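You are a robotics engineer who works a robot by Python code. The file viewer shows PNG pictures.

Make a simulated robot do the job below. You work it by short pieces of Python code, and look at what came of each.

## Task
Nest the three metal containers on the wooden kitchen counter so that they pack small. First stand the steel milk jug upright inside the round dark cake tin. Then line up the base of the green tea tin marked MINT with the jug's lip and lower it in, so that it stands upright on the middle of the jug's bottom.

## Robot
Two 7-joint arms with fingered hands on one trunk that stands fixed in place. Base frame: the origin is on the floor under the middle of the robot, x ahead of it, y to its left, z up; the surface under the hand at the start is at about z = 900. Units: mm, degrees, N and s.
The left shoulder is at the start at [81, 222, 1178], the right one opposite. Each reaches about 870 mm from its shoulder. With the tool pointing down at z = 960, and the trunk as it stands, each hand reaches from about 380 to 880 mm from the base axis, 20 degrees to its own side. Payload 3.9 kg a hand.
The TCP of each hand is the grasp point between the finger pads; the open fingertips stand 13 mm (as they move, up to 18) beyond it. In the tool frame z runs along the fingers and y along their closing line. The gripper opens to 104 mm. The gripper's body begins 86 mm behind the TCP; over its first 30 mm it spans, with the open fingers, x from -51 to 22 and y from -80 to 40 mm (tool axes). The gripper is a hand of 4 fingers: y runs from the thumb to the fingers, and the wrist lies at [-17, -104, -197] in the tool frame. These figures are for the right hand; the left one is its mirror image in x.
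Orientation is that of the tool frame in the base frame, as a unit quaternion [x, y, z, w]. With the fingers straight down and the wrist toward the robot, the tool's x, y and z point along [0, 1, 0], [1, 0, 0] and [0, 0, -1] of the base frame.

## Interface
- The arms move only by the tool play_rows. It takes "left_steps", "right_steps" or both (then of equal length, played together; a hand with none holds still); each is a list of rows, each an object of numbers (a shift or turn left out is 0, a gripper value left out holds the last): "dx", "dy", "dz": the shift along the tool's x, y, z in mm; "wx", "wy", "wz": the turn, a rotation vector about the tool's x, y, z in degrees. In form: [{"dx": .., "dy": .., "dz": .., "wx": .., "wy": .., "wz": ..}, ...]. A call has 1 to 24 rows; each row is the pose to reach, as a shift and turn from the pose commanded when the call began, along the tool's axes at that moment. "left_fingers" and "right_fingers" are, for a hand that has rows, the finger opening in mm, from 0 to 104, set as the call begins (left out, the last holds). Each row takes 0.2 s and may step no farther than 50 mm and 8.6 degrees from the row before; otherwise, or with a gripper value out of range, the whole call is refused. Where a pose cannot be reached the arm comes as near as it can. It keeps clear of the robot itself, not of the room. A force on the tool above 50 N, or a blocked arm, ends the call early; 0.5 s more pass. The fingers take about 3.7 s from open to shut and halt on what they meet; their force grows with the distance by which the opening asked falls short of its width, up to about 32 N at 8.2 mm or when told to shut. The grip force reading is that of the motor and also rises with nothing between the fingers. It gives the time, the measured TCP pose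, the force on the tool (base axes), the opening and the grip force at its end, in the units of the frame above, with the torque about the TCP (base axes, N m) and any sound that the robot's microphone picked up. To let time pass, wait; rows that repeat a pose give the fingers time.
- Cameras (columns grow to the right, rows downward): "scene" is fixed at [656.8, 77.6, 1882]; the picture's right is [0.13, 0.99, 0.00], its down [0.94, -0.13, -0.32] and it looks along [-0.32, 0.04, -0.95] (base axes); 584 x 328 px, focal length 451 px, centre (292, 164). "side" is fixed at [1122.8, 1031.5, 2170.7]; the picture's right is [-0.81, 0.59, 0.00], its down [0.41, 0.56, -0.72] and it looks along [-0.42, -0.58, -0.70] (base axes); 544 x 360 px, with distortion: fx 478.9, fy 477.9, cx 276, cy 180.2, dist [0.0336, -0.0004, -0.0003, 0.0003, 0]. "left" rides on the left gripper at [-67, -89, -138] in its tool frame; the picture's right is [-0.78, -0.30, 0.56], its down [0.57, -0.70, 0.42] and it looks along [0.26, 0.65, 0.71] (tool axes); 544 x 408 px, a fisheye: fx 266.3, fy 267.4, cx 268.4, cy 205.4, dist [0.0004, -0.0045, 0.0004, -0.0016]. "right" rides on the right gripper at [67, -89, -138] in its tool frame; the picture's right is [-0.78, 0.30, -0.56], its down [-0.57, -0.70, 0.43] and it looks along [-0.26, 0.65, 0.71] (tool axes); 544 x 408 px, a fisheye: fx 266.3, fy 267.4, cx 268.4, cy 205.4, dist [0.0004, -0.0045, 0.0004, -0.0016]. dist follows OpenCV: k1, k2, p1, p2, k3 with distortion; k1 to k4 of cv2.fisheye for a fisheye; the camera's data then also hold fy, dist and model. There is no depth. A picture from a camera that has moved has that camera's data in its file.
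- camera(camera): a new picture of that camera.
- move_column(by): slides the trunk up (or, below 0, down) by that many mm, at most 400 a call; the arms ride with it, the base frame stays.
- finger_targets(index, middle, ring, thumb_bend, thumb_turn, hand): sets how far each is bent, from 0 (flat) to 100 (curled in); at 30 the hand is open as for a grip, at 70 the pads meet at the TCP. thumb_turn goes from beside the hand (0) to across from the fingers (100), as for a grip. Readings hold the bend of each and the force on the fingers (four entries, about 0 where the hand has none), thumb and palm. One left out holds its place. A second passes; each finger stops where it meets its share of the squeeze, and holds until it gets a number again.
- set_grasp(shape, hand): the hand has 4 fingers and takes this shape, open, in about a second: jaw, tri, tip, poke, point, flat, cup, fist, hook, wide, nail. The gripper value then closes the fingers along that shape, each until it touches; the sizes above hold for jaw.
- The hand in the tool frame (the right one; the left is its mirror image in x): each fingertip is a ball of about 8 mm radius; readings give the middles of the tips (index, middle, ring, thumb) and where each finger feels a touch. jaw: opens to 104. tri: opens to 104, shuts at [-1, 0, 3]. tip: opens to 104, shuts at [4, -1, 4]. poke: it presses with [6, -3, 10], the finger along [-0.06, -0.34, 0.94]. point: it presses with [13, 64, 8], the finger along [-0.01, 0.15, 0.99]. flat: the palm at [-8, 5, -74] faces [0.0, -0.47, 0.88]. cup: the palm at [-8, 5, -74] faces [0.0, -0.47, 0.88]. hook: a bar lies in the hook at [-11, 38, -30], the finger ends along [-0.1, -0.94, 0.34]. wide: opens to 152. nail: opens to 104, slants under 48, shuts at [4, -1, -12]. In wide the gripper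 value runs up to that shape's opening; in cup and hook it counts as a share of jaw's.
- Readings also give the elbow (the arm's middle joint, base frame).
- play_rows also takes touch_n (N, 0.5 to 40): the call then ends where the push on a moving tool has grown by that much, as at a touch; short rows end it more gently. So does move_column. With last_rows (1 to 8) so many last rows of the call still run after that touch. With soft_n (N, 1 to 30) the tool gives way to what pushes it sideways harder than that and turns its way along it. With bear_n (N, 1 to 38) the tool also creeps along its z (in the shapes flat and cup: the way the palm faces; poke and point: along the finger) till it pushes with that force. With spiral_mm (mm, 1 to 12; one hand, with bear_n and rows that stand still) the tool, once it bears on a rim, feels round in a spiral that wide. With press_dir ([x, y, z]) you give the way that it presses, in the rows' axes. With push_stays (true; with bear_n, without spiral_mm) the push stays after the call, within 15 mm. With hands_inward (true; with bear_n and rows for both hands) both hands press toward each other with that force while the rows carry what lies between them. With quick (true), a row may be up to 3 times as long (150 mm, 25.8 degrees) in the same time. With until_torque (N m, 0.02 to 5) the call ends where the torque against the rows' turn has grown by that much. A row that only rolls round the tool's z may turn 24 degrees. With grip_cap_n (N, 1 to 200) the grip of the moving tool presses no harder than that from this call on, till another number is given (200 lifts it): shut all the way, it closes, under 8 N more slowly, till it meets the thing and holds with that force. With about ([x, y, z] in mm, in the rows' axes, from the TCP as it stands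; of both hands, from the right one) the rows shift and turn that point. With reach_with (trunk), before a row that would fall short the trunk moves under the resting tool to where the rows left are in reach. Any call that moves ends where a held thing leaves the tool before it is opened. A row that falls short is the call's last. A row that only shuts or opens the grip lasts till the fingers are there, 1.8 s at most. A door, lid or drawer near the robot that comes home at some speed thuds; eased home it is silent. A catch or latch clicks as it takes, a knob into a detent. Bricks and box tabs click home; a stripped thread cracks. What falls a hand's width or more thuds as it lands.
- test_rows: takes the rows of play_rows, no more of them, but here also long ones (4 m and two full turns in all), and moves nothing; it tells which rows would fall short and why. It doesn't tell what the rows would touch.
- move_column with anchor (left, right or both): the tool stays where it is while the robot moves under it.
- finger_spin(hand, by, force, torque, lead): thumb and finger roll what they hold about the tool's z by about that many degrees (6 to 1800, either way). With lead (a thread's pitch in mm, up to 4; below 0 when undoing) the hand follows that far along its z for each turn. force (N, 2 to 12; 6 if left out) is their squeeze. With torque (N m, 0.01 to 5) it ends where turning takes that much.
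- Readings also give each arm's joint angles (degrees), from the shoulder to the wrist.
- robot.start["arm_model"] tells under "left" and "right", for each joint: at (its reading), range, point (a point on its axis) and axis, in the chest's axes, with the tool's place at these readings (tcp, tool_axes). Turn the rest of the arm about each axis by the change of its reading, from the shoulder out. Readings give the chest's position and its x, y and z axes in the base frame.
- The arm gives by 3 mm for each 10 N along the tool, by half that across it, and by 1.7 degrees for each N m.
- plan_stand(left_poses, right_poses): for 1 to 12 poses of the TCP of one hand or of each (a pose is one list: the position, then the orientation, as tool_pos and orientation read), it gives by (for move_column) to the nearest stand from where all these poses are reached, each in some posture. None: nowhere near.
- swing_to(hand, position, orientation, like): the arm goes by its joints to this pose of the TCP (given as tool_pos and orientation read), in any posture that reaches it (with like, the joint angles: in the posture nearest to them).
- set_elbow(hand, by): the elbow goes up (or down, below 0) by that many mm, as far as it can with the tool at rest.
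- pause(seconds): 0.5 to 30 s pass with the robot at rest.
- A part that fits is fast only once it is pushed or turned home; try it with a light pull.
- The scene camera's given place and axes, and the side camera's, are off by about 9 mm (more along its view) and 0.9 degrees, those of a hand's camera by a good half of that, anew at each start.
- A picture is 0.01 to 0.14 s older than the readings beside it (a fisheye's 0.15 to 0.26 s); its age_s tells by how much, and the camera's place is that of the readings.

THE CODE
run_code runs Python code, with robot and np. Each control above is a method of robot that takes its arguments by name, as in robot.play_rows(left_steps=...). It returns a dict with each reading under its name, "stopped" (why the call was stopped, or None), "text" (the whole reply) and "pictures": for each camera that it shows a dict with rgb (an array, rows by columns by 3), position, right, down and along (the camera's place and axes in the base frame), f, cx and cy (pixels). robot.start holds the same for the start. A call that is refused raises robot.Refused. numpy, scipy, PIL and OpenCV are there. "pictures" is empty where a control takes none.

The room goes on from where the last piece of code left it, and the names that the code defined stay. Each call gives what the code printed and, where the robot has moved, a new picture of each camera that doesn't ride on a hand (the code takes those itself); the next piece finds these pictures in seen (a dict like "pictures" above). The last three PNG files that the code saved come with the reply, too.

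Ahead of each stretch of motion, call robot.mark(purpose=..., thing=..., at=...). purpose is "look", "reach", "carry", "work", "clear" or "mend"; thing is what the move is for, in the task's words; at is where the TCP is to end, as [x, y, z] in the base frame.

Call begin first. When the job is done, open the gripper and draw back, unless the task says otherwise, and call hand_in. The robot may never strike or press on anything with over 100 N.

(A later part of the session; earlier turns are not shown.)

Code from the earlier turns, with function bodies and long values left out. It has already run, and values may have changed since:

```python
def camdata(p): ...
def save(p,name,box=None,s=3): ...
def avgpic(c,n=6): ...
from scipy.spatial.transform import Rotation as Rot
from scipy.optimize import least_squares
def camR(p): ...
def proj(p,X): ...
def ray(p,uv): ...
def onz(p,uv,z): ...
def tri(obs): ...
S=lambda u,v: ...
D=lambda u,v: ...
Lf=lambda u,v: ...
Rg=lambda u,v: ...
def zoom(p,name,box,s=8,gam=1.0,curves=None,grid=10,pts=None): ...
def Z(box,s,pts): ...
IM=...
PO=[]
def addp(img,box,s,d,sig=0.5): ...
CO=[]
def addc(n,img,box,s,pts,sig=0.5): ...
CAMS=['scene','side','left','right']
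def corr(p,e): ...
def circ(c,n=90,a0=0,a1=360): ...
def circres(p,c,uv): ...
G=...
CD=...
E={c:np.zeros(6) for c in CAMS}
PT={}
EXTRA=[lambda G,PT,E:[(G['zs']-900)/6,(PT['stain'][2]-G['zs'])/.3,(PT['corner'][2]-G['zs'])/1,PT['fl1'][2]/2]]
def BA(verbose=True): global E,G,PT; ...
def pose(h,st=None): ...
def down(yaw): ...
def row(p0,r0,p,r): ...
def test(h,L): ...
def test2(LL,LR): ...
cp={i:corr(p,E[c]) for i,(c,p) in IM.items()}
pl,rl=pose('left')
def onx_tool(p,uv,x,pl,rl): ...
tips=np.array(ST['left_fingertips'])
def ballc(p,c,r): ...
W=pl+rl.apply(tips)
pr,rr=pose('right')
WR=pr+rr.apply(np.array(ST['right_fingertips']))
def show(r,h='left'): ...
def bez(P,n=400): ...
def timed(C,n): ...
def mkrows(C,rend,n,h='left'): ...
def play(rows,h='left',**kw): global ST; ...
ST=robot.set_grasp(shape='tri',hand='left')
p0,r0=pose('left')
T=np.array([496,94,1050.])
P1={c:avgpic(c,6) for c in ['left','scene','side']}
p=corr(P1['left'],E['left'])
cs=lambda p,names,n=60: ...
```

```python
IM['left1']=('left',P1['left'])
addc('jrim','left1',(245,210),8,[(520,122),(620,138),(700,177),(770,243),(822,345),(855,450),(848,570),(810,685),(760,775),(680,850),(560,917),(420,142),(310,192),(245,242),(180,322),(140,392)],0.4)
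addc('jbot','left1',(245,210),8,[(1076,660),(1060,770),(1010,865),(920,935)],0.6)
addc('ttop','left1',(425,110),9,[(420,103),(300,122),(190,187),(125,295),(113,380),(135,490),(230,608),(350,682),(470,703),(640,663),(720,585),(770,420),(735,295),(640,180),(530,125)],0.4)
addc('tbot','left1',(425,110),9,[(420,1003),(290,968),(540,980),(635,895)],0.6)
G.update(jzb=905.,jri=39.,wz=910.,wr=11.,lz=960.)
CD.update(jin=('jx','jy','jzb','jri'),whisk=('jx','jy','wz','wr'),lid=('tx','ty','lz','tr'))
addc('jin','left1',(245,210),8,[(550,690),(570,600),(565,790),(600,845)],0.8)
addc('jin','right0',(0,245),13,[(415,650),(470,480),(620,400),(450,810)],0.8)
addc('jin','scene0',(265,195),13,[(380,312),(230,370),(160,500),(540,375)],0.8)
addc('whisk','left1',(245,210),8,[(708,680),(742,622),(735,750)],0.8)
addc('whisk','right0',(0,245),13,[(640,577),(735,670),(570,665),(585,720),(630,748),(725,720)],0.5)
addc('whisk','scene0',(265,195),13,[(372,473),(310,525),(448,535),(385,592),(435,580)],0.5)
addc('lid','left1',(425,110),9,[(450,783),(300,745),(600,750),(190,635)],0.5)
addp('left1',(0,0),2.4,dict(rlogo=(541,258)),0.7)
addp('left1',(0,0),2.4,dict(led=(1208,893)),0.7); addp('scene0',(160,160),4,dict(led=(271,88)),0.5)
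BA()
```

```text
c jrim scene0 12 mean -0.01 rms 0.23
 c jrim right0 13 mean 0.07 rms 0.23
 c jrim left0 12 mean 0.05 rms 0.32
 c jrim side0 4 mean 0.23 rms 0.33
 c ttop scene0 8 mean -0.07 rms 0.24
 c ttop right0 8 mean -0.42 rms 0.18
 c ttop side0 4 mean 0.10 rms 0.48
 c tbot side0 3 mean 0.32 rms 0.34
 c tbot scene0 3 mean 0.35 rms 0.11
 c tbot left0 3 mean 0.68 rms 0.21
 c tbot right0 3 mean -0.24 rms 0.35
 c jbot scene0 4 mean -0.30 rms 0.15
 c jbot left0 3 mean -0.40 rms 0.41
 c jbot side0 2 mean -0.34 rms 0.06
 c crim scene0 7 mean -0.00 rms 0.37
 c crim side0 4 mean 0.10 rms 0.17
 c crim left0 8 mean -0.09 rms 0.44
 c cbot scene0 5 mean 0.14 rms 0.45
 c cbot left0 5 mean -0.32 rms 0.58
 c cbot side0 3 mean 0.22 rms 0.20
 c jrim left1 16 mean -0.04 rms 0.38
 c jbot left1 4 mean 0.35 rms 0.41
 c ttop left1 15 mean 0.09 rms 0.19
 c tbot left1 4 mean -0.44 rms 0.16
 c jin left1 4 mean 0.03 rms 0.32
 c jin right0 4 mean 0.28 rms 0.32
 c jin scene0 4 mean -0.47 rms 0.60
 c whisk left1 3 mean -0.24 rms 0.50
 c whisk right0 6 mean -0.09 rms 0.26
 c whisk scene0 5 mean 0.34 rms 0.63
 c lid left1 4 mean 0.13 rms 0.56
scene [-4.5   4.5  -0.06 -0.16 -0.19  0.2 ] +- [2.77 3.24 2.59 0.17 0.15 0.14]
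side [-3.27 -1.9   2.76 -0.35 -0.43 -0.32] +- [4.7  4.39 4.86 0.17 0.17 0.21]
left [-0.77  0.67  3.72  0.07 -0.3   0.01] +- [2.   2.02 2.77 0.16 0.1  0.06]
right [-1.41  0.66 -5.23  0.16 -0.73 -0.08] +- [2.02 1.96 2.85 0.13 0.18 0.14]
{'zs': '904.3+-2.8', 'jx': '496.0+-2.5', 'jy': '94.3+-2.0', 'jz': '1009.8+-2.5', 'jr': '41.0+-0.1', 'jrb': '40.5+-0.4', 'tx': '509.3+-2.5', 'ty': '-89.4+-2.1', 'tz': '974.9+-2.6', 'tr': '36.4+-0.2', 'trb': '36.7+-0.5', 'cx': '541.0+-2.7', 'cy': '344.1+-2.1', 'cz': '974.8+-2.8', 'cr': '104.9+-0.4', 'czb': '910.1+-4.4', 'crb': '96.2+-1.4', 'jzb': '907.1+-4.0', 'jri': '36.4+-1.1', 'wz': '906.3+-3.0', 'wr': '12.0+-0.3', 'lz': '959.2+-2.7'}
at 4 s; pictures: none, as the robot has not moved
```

```python
p0,r0=pose('left'); T=np.array([496,94.3,996.])
r=play(mkrows(bez([p0,T+[0,0,25],T]),down(0),5))
PJ_open=avgpic('left',4); ST_open=ST
r=play([{}],left_fingers=0,grip_cap_n=16)
PJ_shut=avgpic('left',4)
p=corr(PJ_open,E['left']); zoom(p,'a.png',(170,150,400,390),4,0.7,cs(p,['jrim','jbot']),grid=20)
p=corr(PJ_shut,E['left']); zoom(p,'b.png',(170,150,400,390),4,0.7,cs(p,['jrim','jbot']),grid=20)
```

```text
stopped None t 5.1
  tool_pos [494.3, 93.5, 995.8]
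  orientation [0.707, 0.707, 0.0, -0.001]
  wrist_force [-0.9, -0.3, 0.2]
  wrist_torque [0.0, -0.01, -0.01]
  grip_width 103.7
  gripper_force 0.2
  bend [30.0, 30.0, 95.0, 30.0, 98.0]
  finger forces [0.0, 0.0, 0.0, 0.0, 0.1, 0.0]
  fingertips [[-11.6, 59.4, 2.5], [11.2, 59.9, 4.1], [30.5, -7.2, -53.6], [0.2, -60.6, 1.3]]
  joint angles [49.4, 58.9, -50.9, 138.1, 41.2, -94.0, 78.6]
 | left_shape: tri
 | left joints allow a turn about the tool's z of: [250.0, -80.0]
stopped None t 6.8
  tool_pos [494.1, 93.4, 996.3]
  orientation [0.707, 0.707, 0.0, -0.001]
  wrist_force [-0.1, -0.2, 1.4]
  wrist_torque [0.0, -0.04, 0.02]
  grip_width 83.6
  gripper_force 15.9
  bend [39.0, 42.0, 98.0, 37.0, 99.0]
  finger forces [7.1, 6.4, 0.1, 0.0, 14.0, 0.0]
  fingertips [[-10.8, 47.5, 5.2], [10.5, 44.7, 3.5], [30.0, -8.4, -58.9], [0.1, -46.6, 4.3]]
  joint angles [49.4, 59.0, -50.9, 138.1, 41.2, -94.1, 78.6]
 | left_mean force: [-0.05, -0.1, 0.1]
 | left_shape: tri
 | left_touch: [[-12.0, 42.2, -12.9], [9.2, 39.3, 3.7], -, [-0.6, -39.8, -12.9]]
 | left joints allow a turn about the tool's z of: [250.0, -80.0]
at 7 s; pictures: scene, side, a.png, b.png
```

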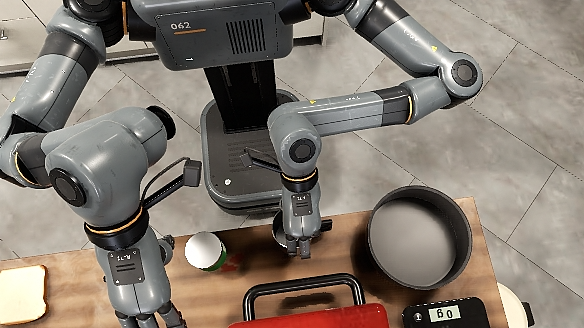

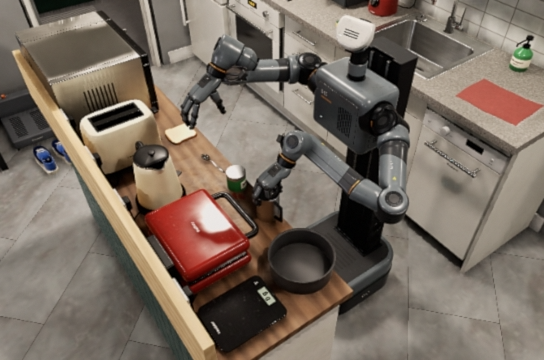

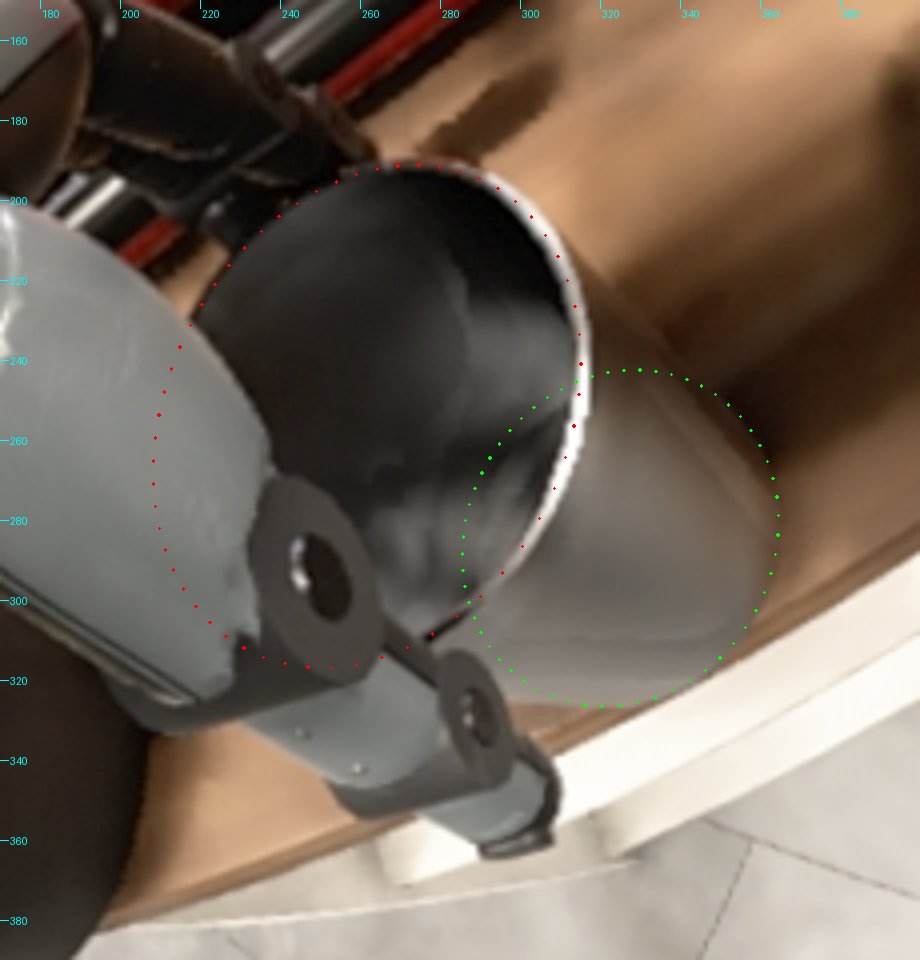

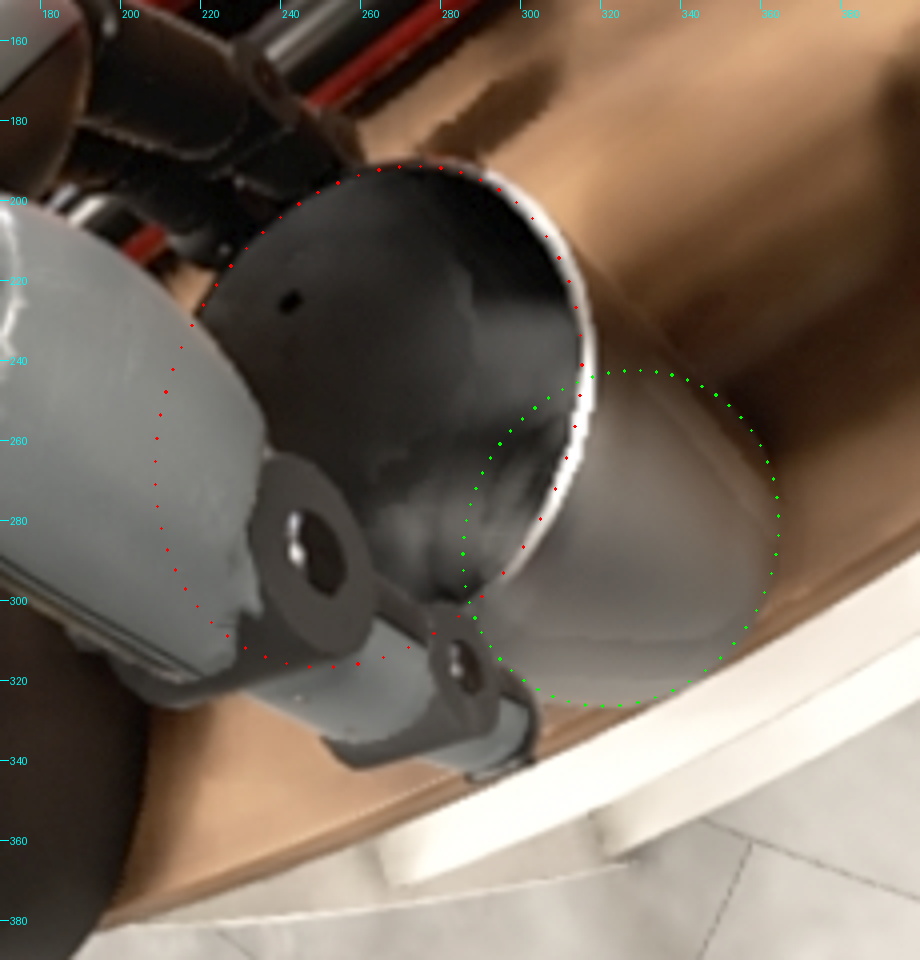

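```python
ST_shut=ST
def rounded(P,rad):
    P=[np.array(p,float) for p in P]; out=[P[0][None]]
    rad=rad if hasattr(rad,'__len__') else [rad]*(len(P)-2)
    for i in range(1,len(P)-1):
        a=P[i-1]-P[i]; b=P[i+1]-P[i]; r=rad[i-1]
        out.append(bez([P[i]+a/np.linalg.norm(a)*min(r,np.linalg.norm(a)),P[i],P[i]+b/np.linalg.norm(b)*min(r,np.linalg.norm(b))],50))
    out.append(P[-1][None]); return np.vstack(out)
robot.mark(purpose='carry',thing='steel milk jug',at=[539,341,1000])
p0,r0=pose('left')
C=rounded([p0,[p0[0],p0[1],1100],[539,341,1100],[539,341,1020]],[60,45])
r=play(mkrows(C,down(0),18))
P2={c:avgpic(c,4) for c in ['left','scene','side']}
d=pose('left')[0]-pose('left',ST_shut)[0]
def shifted(p,n,d): 
    c=np.array([G[k] for k in CD[n]]); c[:3]+=d; return proj(p,circ(c,60))
p=corr(P2['left'],E['left']); zoom(p,'a.png',(170,130,450,408),4,0.7,[shifted(p,'jrim',d),shifted(p,'jbot',d)]+cs(p,['crim','cbot'],120),grid=20)
p=corr(P2['side'],E['side']); zoom(p,'b.png',(255,195,355,305),9,0.6,[shifted(p,'jrim',d),shifted(p,'jbot',d)]+cs(p,['crim','cbot'],120),grid=20)
```

```text
stopped None t 10.9
  tool_pos [538.7, 340.3, 1019.3]
  orientation [0.707, 0.707, 0.001, 0.004]
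  wrist_force [-1.2, 0.0, -2.5]
  wrist_torque [-0.03, 0.01, 0.02]
  grip_width 82.6
  gripper_force 17.0
  bend [39.0, 42.0, 100.0, 37.0, 99.0]
  finger forces [6.4, 7.0, 0.0, 0.1, 13.4, 0.1]
  fingertips [[-10.8, 47.5, 5.2], [10.7, 43.7, 4.1], [30.3, -5.0, -63.3], [0.1, -46.6, 4.3]]
  joint angles [9.5, 81.2, -3.5, 126.7, 62.2, -70.9, 42.3]
 | left_shape: tri
 | left_touch: [[-12.5, 41.0, -12.9], [8.5, 39.0, 3.3], -, [-0.8, -41.4, -13.3]]
 | left joints allow a turn about the tool's z of: [210.0, -130.0]
at 11 s; pictures: scene, side, a.png, b.png
```

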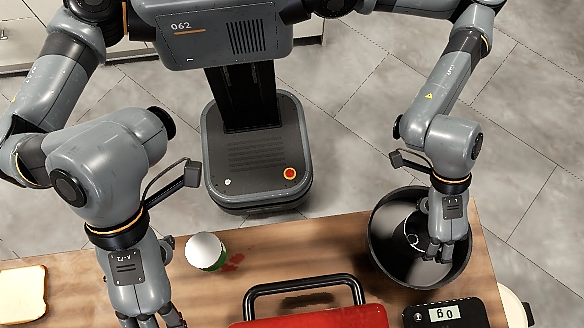

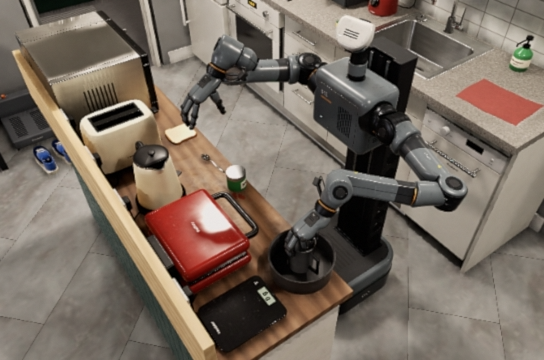

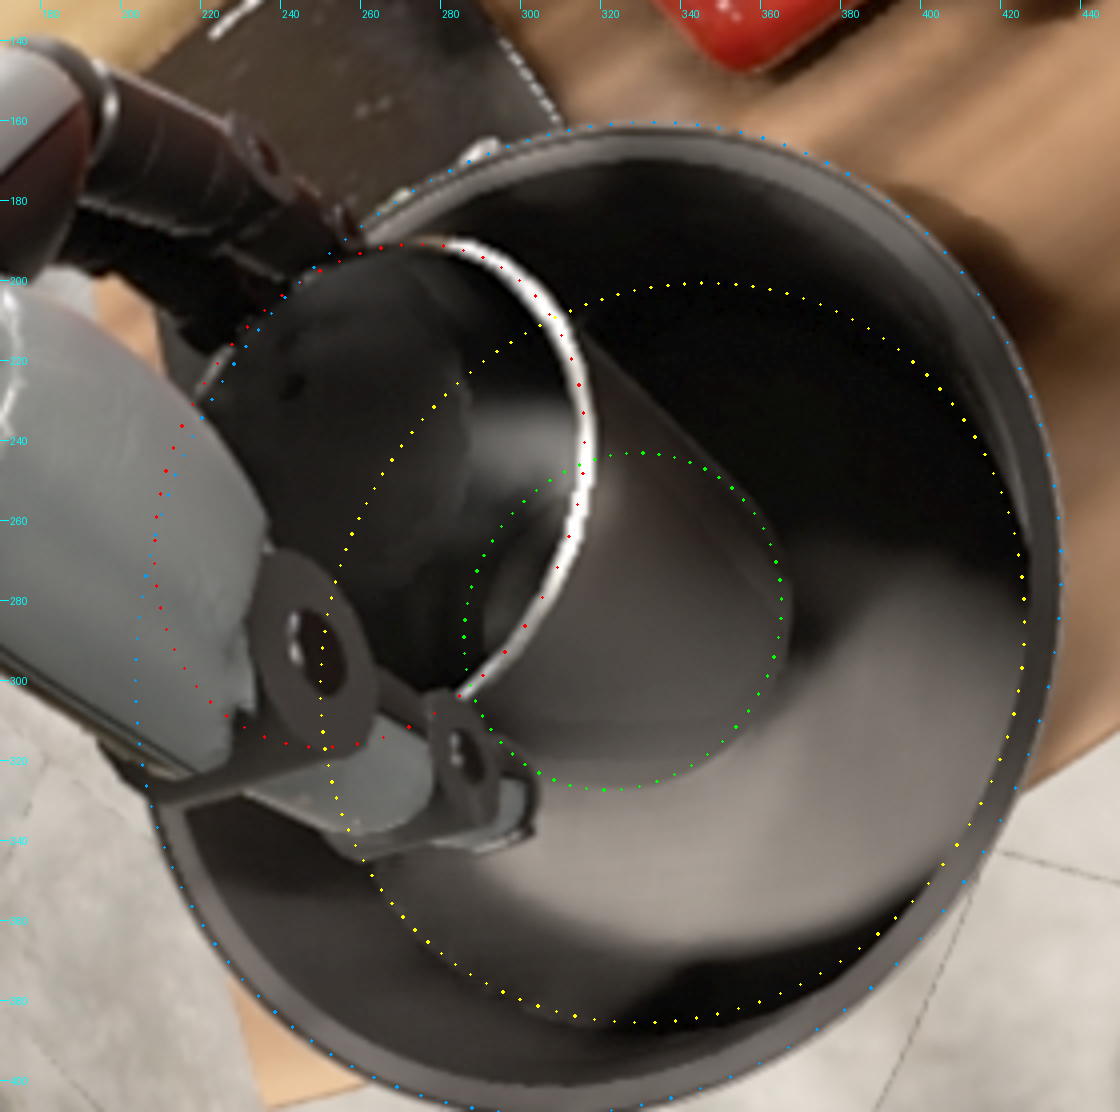

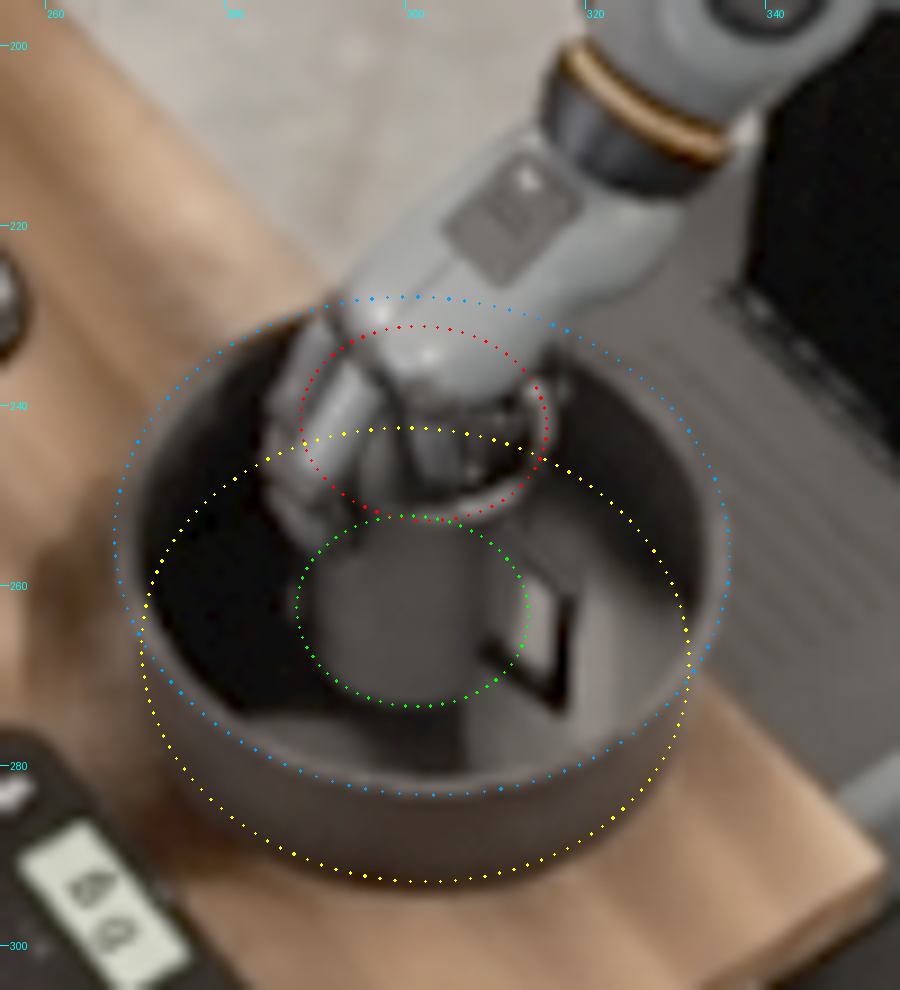

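```python
rows=[{'dz':z} for z in [4,8,12,15,17,19,21,23,25,27]]
r=play(rows,touch_n=3.0)
P3={c:avgpic(c,4) for c in ['left']}
d=pose('left')[0]-pose('left',ST_shut)[0]; print(d)
p=corr(P3['left'],E['left']); zoom(p,'a.png',(170,130,450,408),4,0.7,[shifted(p,'jrim',d),shifted(p,'jbot',d)]+cs(p,['crim','cbot'],120),grid=20)
```

```text
stopped stopped in row 8 (left hand): the force on the tool changed by as much as was asked; the commanded pose now lies on the row's line, as far along as the tool got t 13.0
  tool_pos [539.5, 340.3, 1001.1]
  orientation [0.707, 0.707, 0.0, 0.003]
  wrist_force [-0.5, -0.2, -0.7]
  wrist_torque [0.02, 0.03, 0.02]
  grip_width 82.5
  gripper_force 16.1
  bend [39.0, 42.0, 100.0, 37.0, 99.0]
  finger forces [6.3, 7.0, 0.0, 0.1, 13.3, 0.1]
  fingertips [[-10.8, 47.5, 5.2], [10.7, 43.7, 4.1], [30.3, -5.0, -63.3], [0.1, -46.6, 4.3]]
  joint angles [8.5, 80.8, -5.7, 126.5, 59.8, -68.7, 42.9]
 | left_shape: tri
 | left_touch: [[-12.3, 40.4, -12.7], [9.3, 39.0, 4.3], -, [-0.8, -40.5, -12.3]]
 | left joints allow a turn about the tool's z of: [210.0, -130.0]
 | stopped in row 8 (left hand): the force on the tool changed by as much as was asked; the commanded pose now lies on the row's line, as far along as the tool got
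[ 45.4 246.9   4.8]
at 13 s; pictures: scene, side, a.png
```

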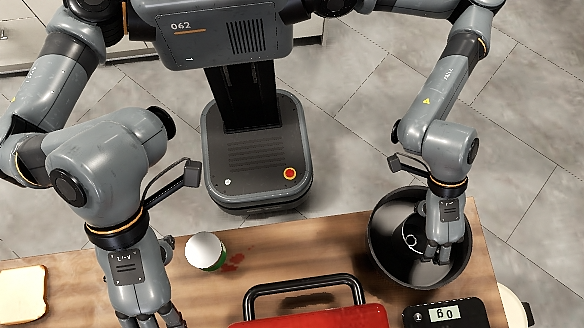

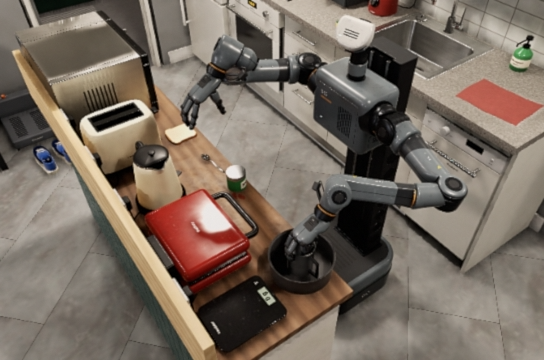

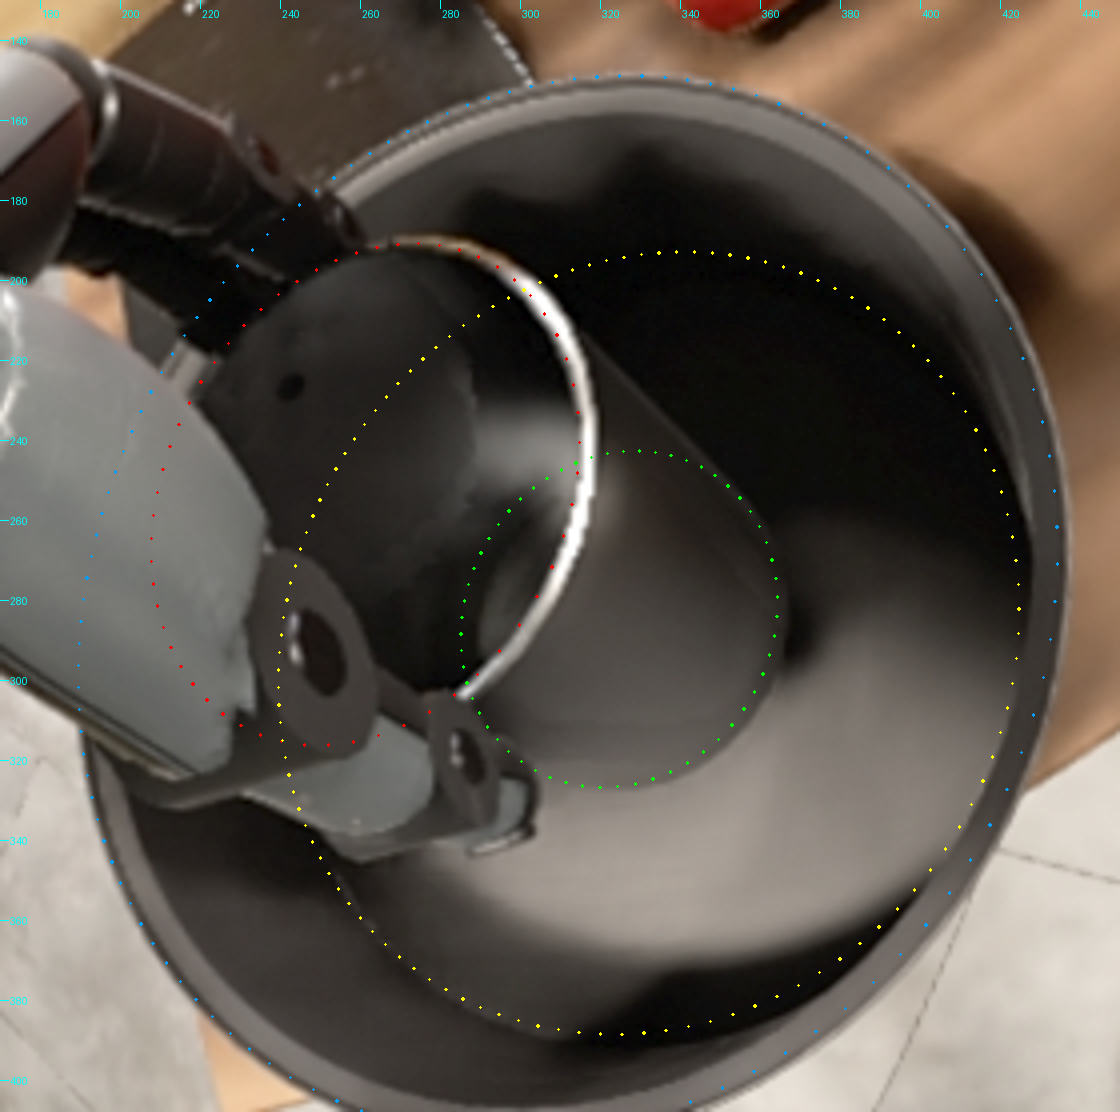

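```python
robot.mark(purpose='clear',thing='steel milk jug',at=[539.5,340.3,1001])
r=play([{}],left_fingers=104)
P4={c:avgpic(c,6) for c in ['left']}; ST4=ST
d=pose('left')[0]-pose('left',ST_shut)[0]; d[2]=4; print(d)
p=corr(P4['left'],E['left']); zoom(p,'a.png',(200,170,390,350),6,0.7,[shifted(p,'jrim',d),shifted(p,'jbot',d)],grid=20)
print('kettle base',onz(corr(P1['left'],E['left']),np.array([(850,195),(930,218),(1010,203),(1062,150)])/2.4,904))
p0,r0=pose('left')
C=rounded([p0,[p0[0],p0[1],1058],[509.3,-89.4,1058],[509.3,-89.4,1005]],[28,45])
rows=mkrows(C,down(0),16); print(robot.test_rows(left_steps=rows)['text'])
```

```text
stopped None t 14.6
  tool_pos [539.7, 340.4, 1000.8]
  orientation [0.707, 0.707, 0.002, 0.004]
  wrist_force [0.1, -0.6, -0.3]
  wrist_torque [-0.03, 0.02, 0.01]
  grip_width 101.4
  gripper_force 0.0
  bend [30.0, 30.0, 95.0, 30.0, 98.0]
  finger forces [0.0, 0.0, 0.1, 0.0, 0.1, 0.0]
  fingertips [[-11.6, 59.0, 2.9], [10.9, 59.7, 3.8], [29.4, -6.9, -53.8], [-0.2, -60.4, 1.0]]
  joint angles [8.4, 80.8, -5.7, 126.4, 59.7, -68.6, 42.8]
 | left_mean force: [0.1, -0.1, -0.32]
 | left_shape: tri
 | left joints allow a turn about the tool's z of: [210.0, -130.0]
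[ 45.6 247.    4. ]
kettle base [[ 783.29  -97.76  904.  ]
 [ 713.92 -118.8   904.  ]
 [ 682.19 -163.83  904.  ]
 [ 692.95 -228.72  904.  ]]
every row is in reach
left fingertips at the last pose, as now bent (base frame): [[568.0, -101.0, 1003.0], [569.0, -78.0, 1002.0], [502.0, -59.0, 1060.0], [449.0, -89.0, 1006.0]]
at 15 s; pictures: scene, side, a.png
```

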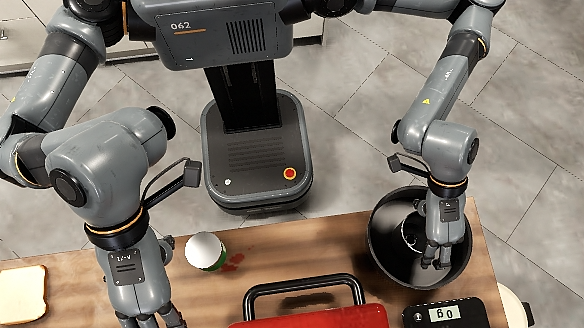

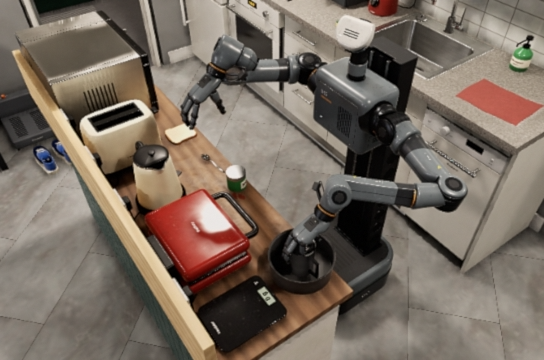

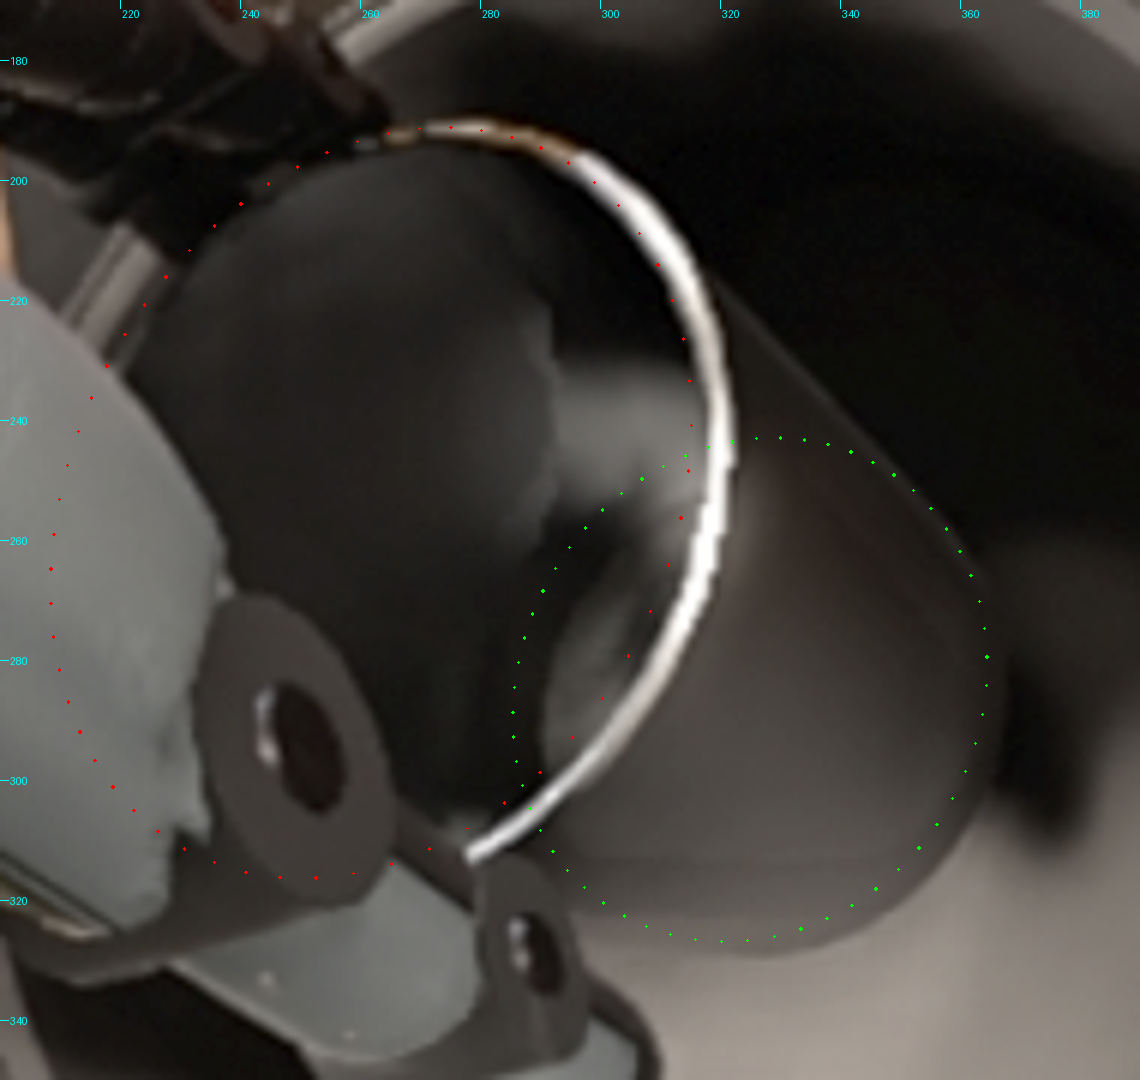

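```python
robot.mark(purpose='reach',thing='green tea tin marked MINT',at=[509,-89,970])
r=play(rows)
P5={c:avgpic(c,8) for c in ['left','scene','side','right']}; ST5=ST
p=corr(P5['left'],E['left']); zoom(p,'a.png',(220,180,390,350),6,0.7,cs(p,['ttop','tbot']),grid=10)
p=corr(P5['scene'],E['scene']); zoom(p,'b.png',(360,180,480,295),9,0.6,[shifted(p,'jrim',d)]+cs(p,['crim'],120),grid=10)
p=corr(P5['side'],E['side']); zoom(p,'c.png',(260,215,345,300),12,0.6,[shifted(p,'jrim',d),shifted(p,'jbot',d)]+cs(p,['crim'],120),grid=10)
```

```text
Traceback (most recent call last):
  File "code18", line 3, in <module>
    r=play(rows)
  File "code11", line 21, in play
    r=robot.play_rows(**{h+'_steps':rows},**kw); ST=r; show(r,h); return r
Refused: row 8 steps farther than a row can; nothing moved
at 15 s; pictures: scene, side
```

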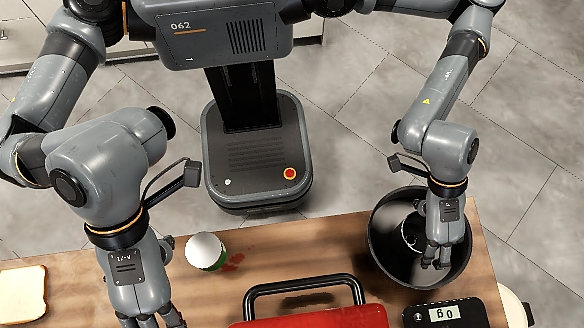

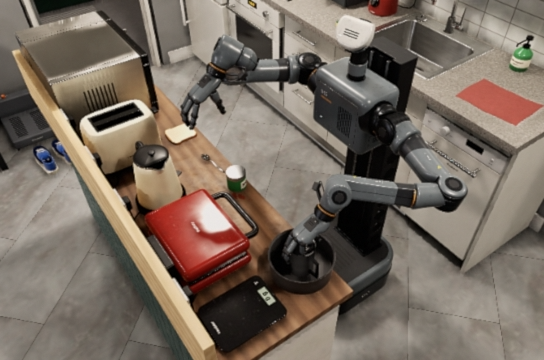

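```python
C=rounded([p0,[p0[0],p0[1],1065],[509.3,-89.4,1060],[509.3,-89.4,1005]],[28,45])
rows=mkrows(C,down(0),20)
robot.mark(purpose='reach',thing='green tea tin marked MINT',at=[509,-89,970])
r=play(rows)
P5={c:avgpic(c,8) for c in ['left','scene','side','right']}; ST5=ST
p=corr(P5['left'],E['left']); zoom(p,'a.png',(220,180,390,350),6,0.7,cs(p,['ttop','tbot']),grid=10)
p=corr(P5['scene'],E['scene']); zoom(p,'b.png',(360,180,480,295),9,0.6,[shifted(p,'jrim',d)]+cs(p,['crim'],120),grid=10)
p=corr(P5['side'],E['side']); zoom(p,'c.png',(260,215,345,300),12,0.6,[shifted(p,'jrim',d),shifted(p,'jbot',d)]+cs(p,['crim'],120),grid=10)
```

```text
stopped None t 18.9
  tool_pos [510.0, -88.9, 1004.1]
  orientation [0.706, 0.708, 0.001, -0.001]
  wrist_force [-0.5, -0.3, 0.6]
  wrist_torque [0.02, -0.01, 0.05]
  grip_width 101.5
  gripper_force 0.1
  bend [30.0, 30.0, 95.0, 30.0, 98.0]
  finger forces [0.0, 0.1, 0.1, 0.0, 0.1, 0.0]
  fingertips [[-11.6, 59.0, 2.9], [10.9, 59.7, 3.8], [29.4, -6.9, -53.8], [-0.2, -60.4, 1.0]]
  joint angles [74.9, 29.8, -68.6, 114.6, 44.1, -98.7, 92.8]
 | left_shape: tri
 | left joints allow a turn about the tool's z of: [140.0, -90.0]
at 19 s; pictures: scene, side, a.png, b.png, c.png
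```

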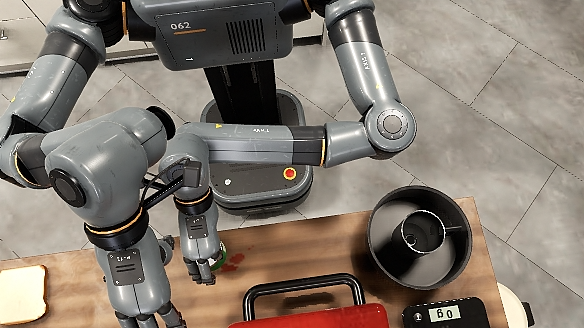

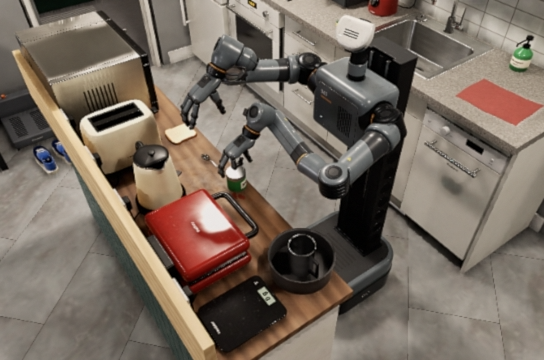

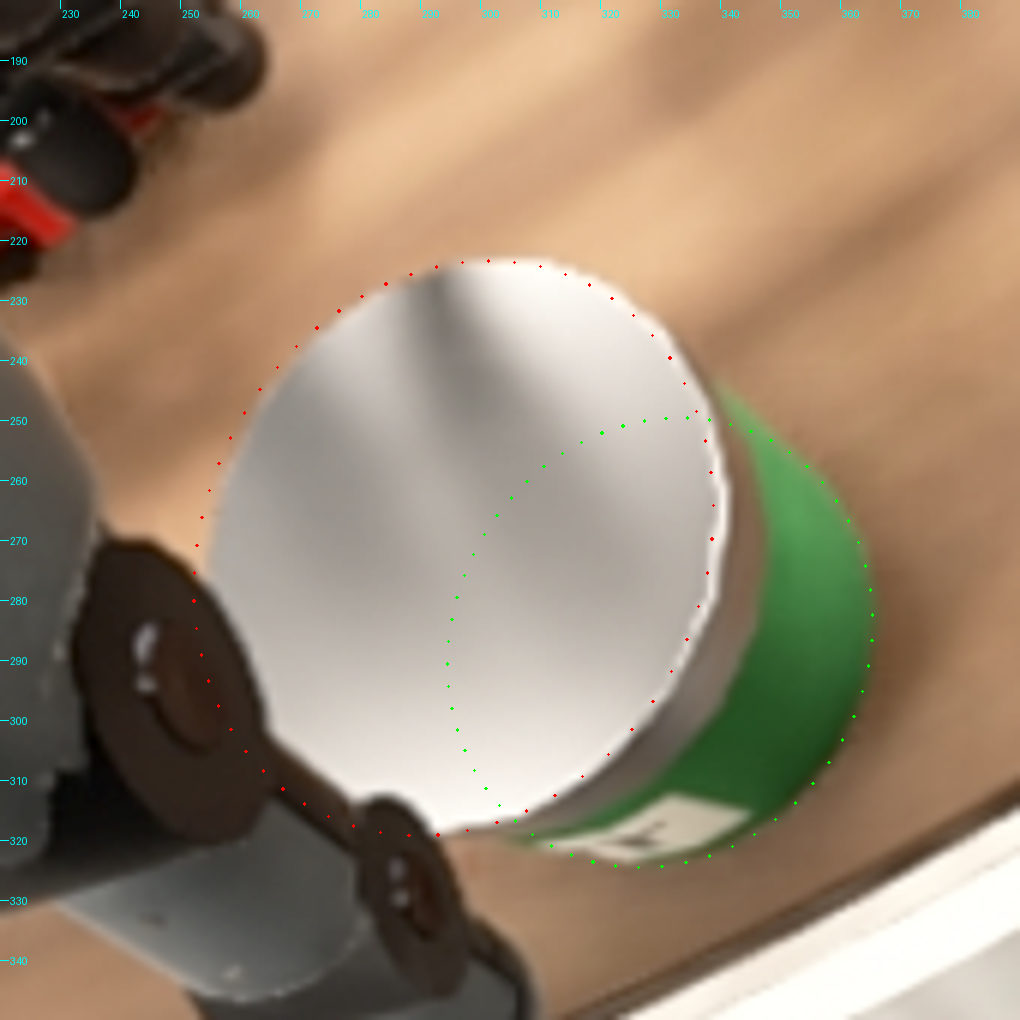

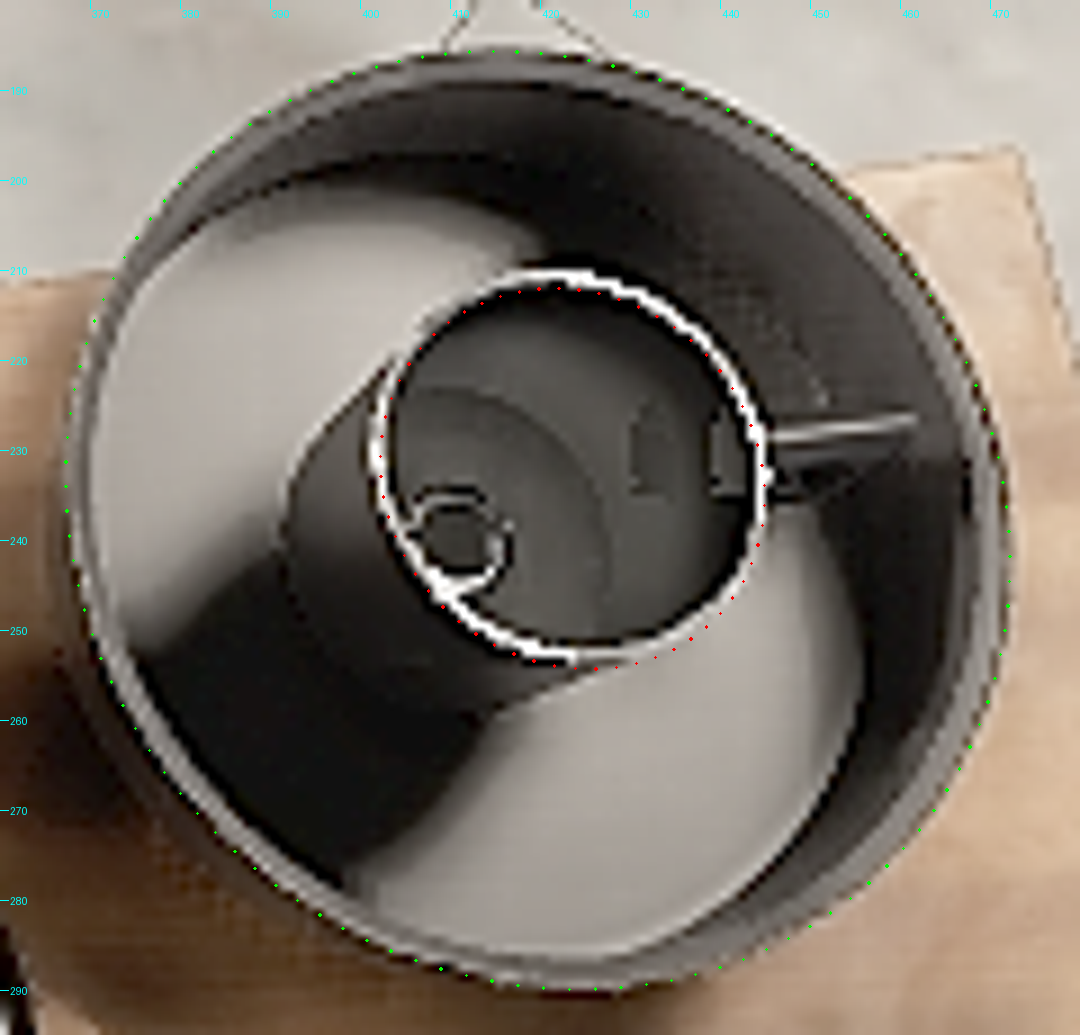

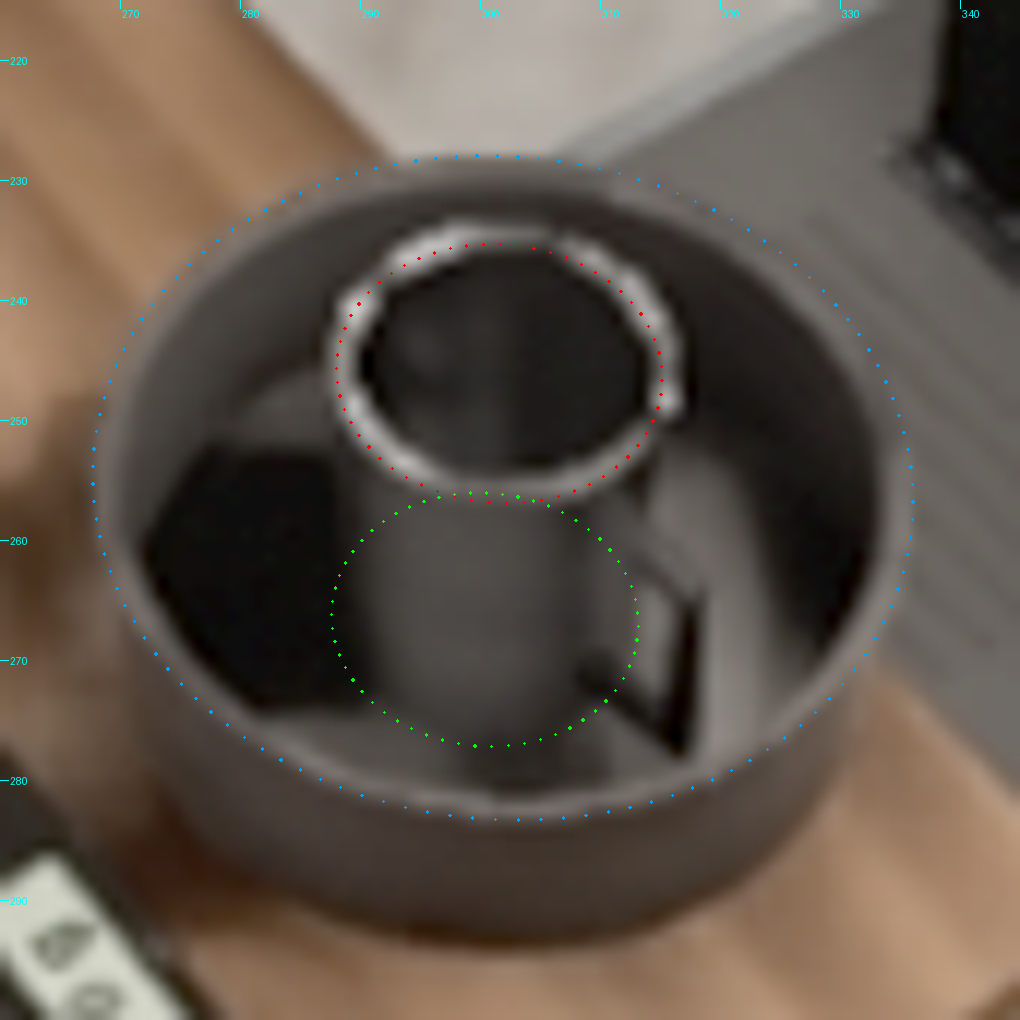

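```python
IM['leftJ']=('left',PJ_open); IM['left4']=('left',P4['left']); IM['left5']=('left',P5['left'])
G.update(kx=539.,ky=340.,kz=1014.,kzb=908.)
CD.update(krim=('kx','ky','kz','jr'),kbot=('kx','ky','kzb','jrb'))
addc('jrim','leftJ',(170,150),4,[(490,179),(530,212),(565,270),(583,350),(578,430),(560,487),(525,550),(410,163),(300,203),(232,265)],0.5)
addc('krim','left4',(200,170),6,[(365,143),(450,128),(520,134),(590,163),(640,210),(685,275),(712,360),(721,440),(708,540),(682,625),(630,712),(570,780),(480,850)],0.4)
addc('kbot','left4',(200,170),6,[(760,957),(860,930),(950,855),(1003,700)],0.7)
addc('krim','scene0',(360,180),9,[(560,275),(640,293),(715,355),(757,430),(762,505),(700,612),(560,657),(500,640),(410,552),(377,450),(392,380),(470,295)],0.4)
addc('krim','side0',(260,215),12,[(500,234),(620,277),(668,390),(610,467),(510,490),(410,463),(342,365),(360,300),(420,255)],0.4)
addc('ttop','left5',(220,180),6,[(510,257),(600,281),(665,335),(710,415),(729,500),(717,595),(670,700),(600,772),(520,817),(440,835),(210,560),(235,465),(280,380),(345,312),(420,273)],0.5)
addc('tbot','left5',(220,180),6,[(874,610),(850,715),(790,795),(700,852),(640,859),(855,520)],0.6)
addc('lid','left5',(220,180),6,[(766,540),(750,640),(700,740),(620,808)],0.6)
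addp('scene0',(360,180),9,dict(corner=(1018,147)))
EXTRA.append(lambda G,PT,E:[(G['jz']-1009.2)/0.8,((G['kz']-G['jz'])-(G['kzb']-G['zs']))/0.1,(G['kzb']-G['zs']-4)/0.7,(G['czb']-G['kzb'])/0.5])
EI={}
def BA(verbose=False):
    global G,E,PT,EI
    names=sorted({k for k,*_ in PO}); hi=[i for i in IM if IM[i][0]=='left']
    for n in names:
        if n not in PT: PT[n]=tri([(corr(IM[i][1],E[IM[i][0]]),uv) for k,i,uv,s in PO if k==n])[0]
    gk=list(G)
    x0=np.concatenate([E[c] for c in CAMS]+[[G[k] for k in gk]]+[PT[n] for n in names]+[EI.get(i,np.zeros(6)) for i in hi])
    def un(x):
        e={c:x[6*i:6*i+6] for i,c in enumerate(CAMS)}; g=dict(zip(gk,x[24:24+len(gk)])); o=24+len(gk); o2=o+3*len(names)
        return e,g,{n:x[o+3*i:o+3*i+3] for i,n in enumerate(names)},{n:x[o2+6*i:o2+6*i+6] for i,n in enumerate(hi)}
    def res(x,det=False):
        e,g,pt,ei=un(x); cp={i:corr(p,e[c]+ei.get(i,0)) for i,(c,p) in IM.items()}; r=[]
        for c in CAMS:
            k=1 if c in('scene','side') else .55
            r.append(e[c]/(k*np.array([5,5,8,.52,.52,.52])))
        for i in hi: r.append(ei[i]/np.array([.6,.6,.6,.15,.15,.15]))
        for k,i,uv,s in PO: r.append((proj(cp[i],pt[k])[0]-uv)/s)
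        for n,i,uv,s in CO:
            d=circres(cp[i],[g[k] for k in CD[n]],uv); r.append(d/s)
            if det and i in det: print(' c',n,i,len(d),'mean %.2f rms %.2f'%(d.mean(),d.std()))
        for f in EXTRA: r.append(np.array(f(g,pt,e)))
        return np.concatenate(r)
    s=least_squares(res,x0,loss='soft_l1',f_scale=2,x_scale='jac',max_nfev=15)
    E,G,PT,EI=un(s.x); sd=np.sqrt(np.diag(np.linalg.pinv(s.jac.T@s.jac)))
    if verbose: res(s.x,verbose)
    for i,c in enumerate(CAMS): print(c,E[c],'+-',sd[6*i:6*i+6])
    print(EI); print({k:'%.1f+-%.1f'%(G[k],sd[24+i]) for i,k in enumerate(gk)})
BA(['leftJ','left4','left5'])
```

```text
c jrim leftJ 10 mean 0.01 rms 0.36
 c krim left4 13 mean -0.04 rms 0.30
 c kbot left4 4 mean -0.36 rms 0.67
 c ttop left5 15 mean 0.06 rms 0.35
 c tbot left5 6 mean 0.55 rms 0.59
 c lid left5 4 mean 0.02 rms 0.47
scene [-3.43  4.27  0.6  -0.18 -0.34  0.25] +- [2.68 2.91 2.06 0.16 0.15 0.13]
side [-3.25 -1.54  2.86 -0.32 -0.45 -0.29] +- [4.51 4.09 4.62 0.15 0.17 0.2 ]
left [-0.53  0.61  3.84  0.06 -0.12  0.01] +- [1.71 1.96 1.85 0.14 0.13 0.13]
right [-1.28  0.75 -5.79  0.08 -0.57 -0.21] +- [1.83 1.93 2.01 0.13 0.18 0.14]
{'left0': array([ 0.37, -0.09,  0.35,  0.01, -0.05,  0.03]), 'left1': array([ 0.23,  0.13, -0.15,  0.05,  0.07, -0.06]), 'leftJ': array([ 0.18, -0.04,  0.01, -0.01,  0.01,  0.02]), 'left4': array([-0.37,  0.5 ,  0.62,  0.  , -0.07, -0.04]), 'left5': array([-0.47, -0.47, -0.83, -0.05, -0.  ,  0.05])}
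{'zs': '903.2+-1.3', 'jx': '495.5+-2.3', 'jy': '93.1+-2.0', 'jz': '1009.2+-0.8', 'jr': '40.9+-0.1', 'jrb': '40.9+-0.4', 'tx': '508.9+-2.4', 'ty': '-91.2+-2.0', 'tz': '973.9+-1.1', 'tr': '36.5+-0.1', 'trb': '36.1+-0.4', 'cx': '540.8+-2.5', 'cy': '342.6+-2.1', 'cz': '973.7+-1.5', 'cr': '104.9+-0.4', 'czb': '908.3+-1.5', 'crb': '96.4+-0.8', 'jzb': '905.1+-3.4', 'jri': '36.5+-1.1', 'wz': '904.5+-1.9', 'wr': '12.0+-0.3', 'lz': '958.5+-1.2', 'kx': '538.7+-2.4', 'ky': '339.4+-2.0', 'kz': '1014.3+-1.0', 'kzb': '908.2+-1.5'}
at 19 s; pictures: none, as the robot has not moved
```

```python
robot.mark(purpose='reach',thing='green tea tin marked MINT',at=[508.3,-91.4,972])
p0,r0=pose('left'); T=np.array([508.6,-91.4,971.8])
r=play(mkrows(bez([p0,T+[0,0,15],T]),down(0),5),left_fingers=92)
P6=avgpic('left',4); ST6=ST
p=corr(P6,E['left']); zoom(p,'a.png',(200,170,380,350),6,0.7,cs(p,['ttop','tbot']),grid=10)
pl,rl=pose('left'); print(pl+rl.apply(np.array(ST['left_fingertips'])))
```

```text
stopped None t 20.4
  tool_pos [508.1, -91.6, 974.0]
  orientation [0.708, 0.706, -0.003, 0.0]
  wrist_force [0.8, 0.2, -0.2]
  wrist_torque [0.01, -0.02, -0.01]
  grip_width 91.5
  gripper_force 0.1
  bend [34.0, 34.0, 95.0, 35.0, 98.0]
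  finger forces [0.0, 0.0, 0.0, 0.0, 0.0, 0.0]
  fingertips [[-12.3, 53.9, 4.5], [11.2, 54.2, 3.9], [29.4, -6.9, -53.8], [0.8, -54.8, 3.0]]
  joint angles [72.5, 29.0, -71.7, 113.8, 40.5, -96.2, 93.9]
 | left_shape: tri
 | left joints allow a turn about the tool's z of: [240.0, -90.0]
[[ 561.95 -104.07  969.32]
 [ 562.31  -80.57  969.82]
 [ 501.51  -61.95 1027.7 ]
 [ 453.29  -90.66  971.23]]
at 20 s; pictures: scene, side, a.png
```

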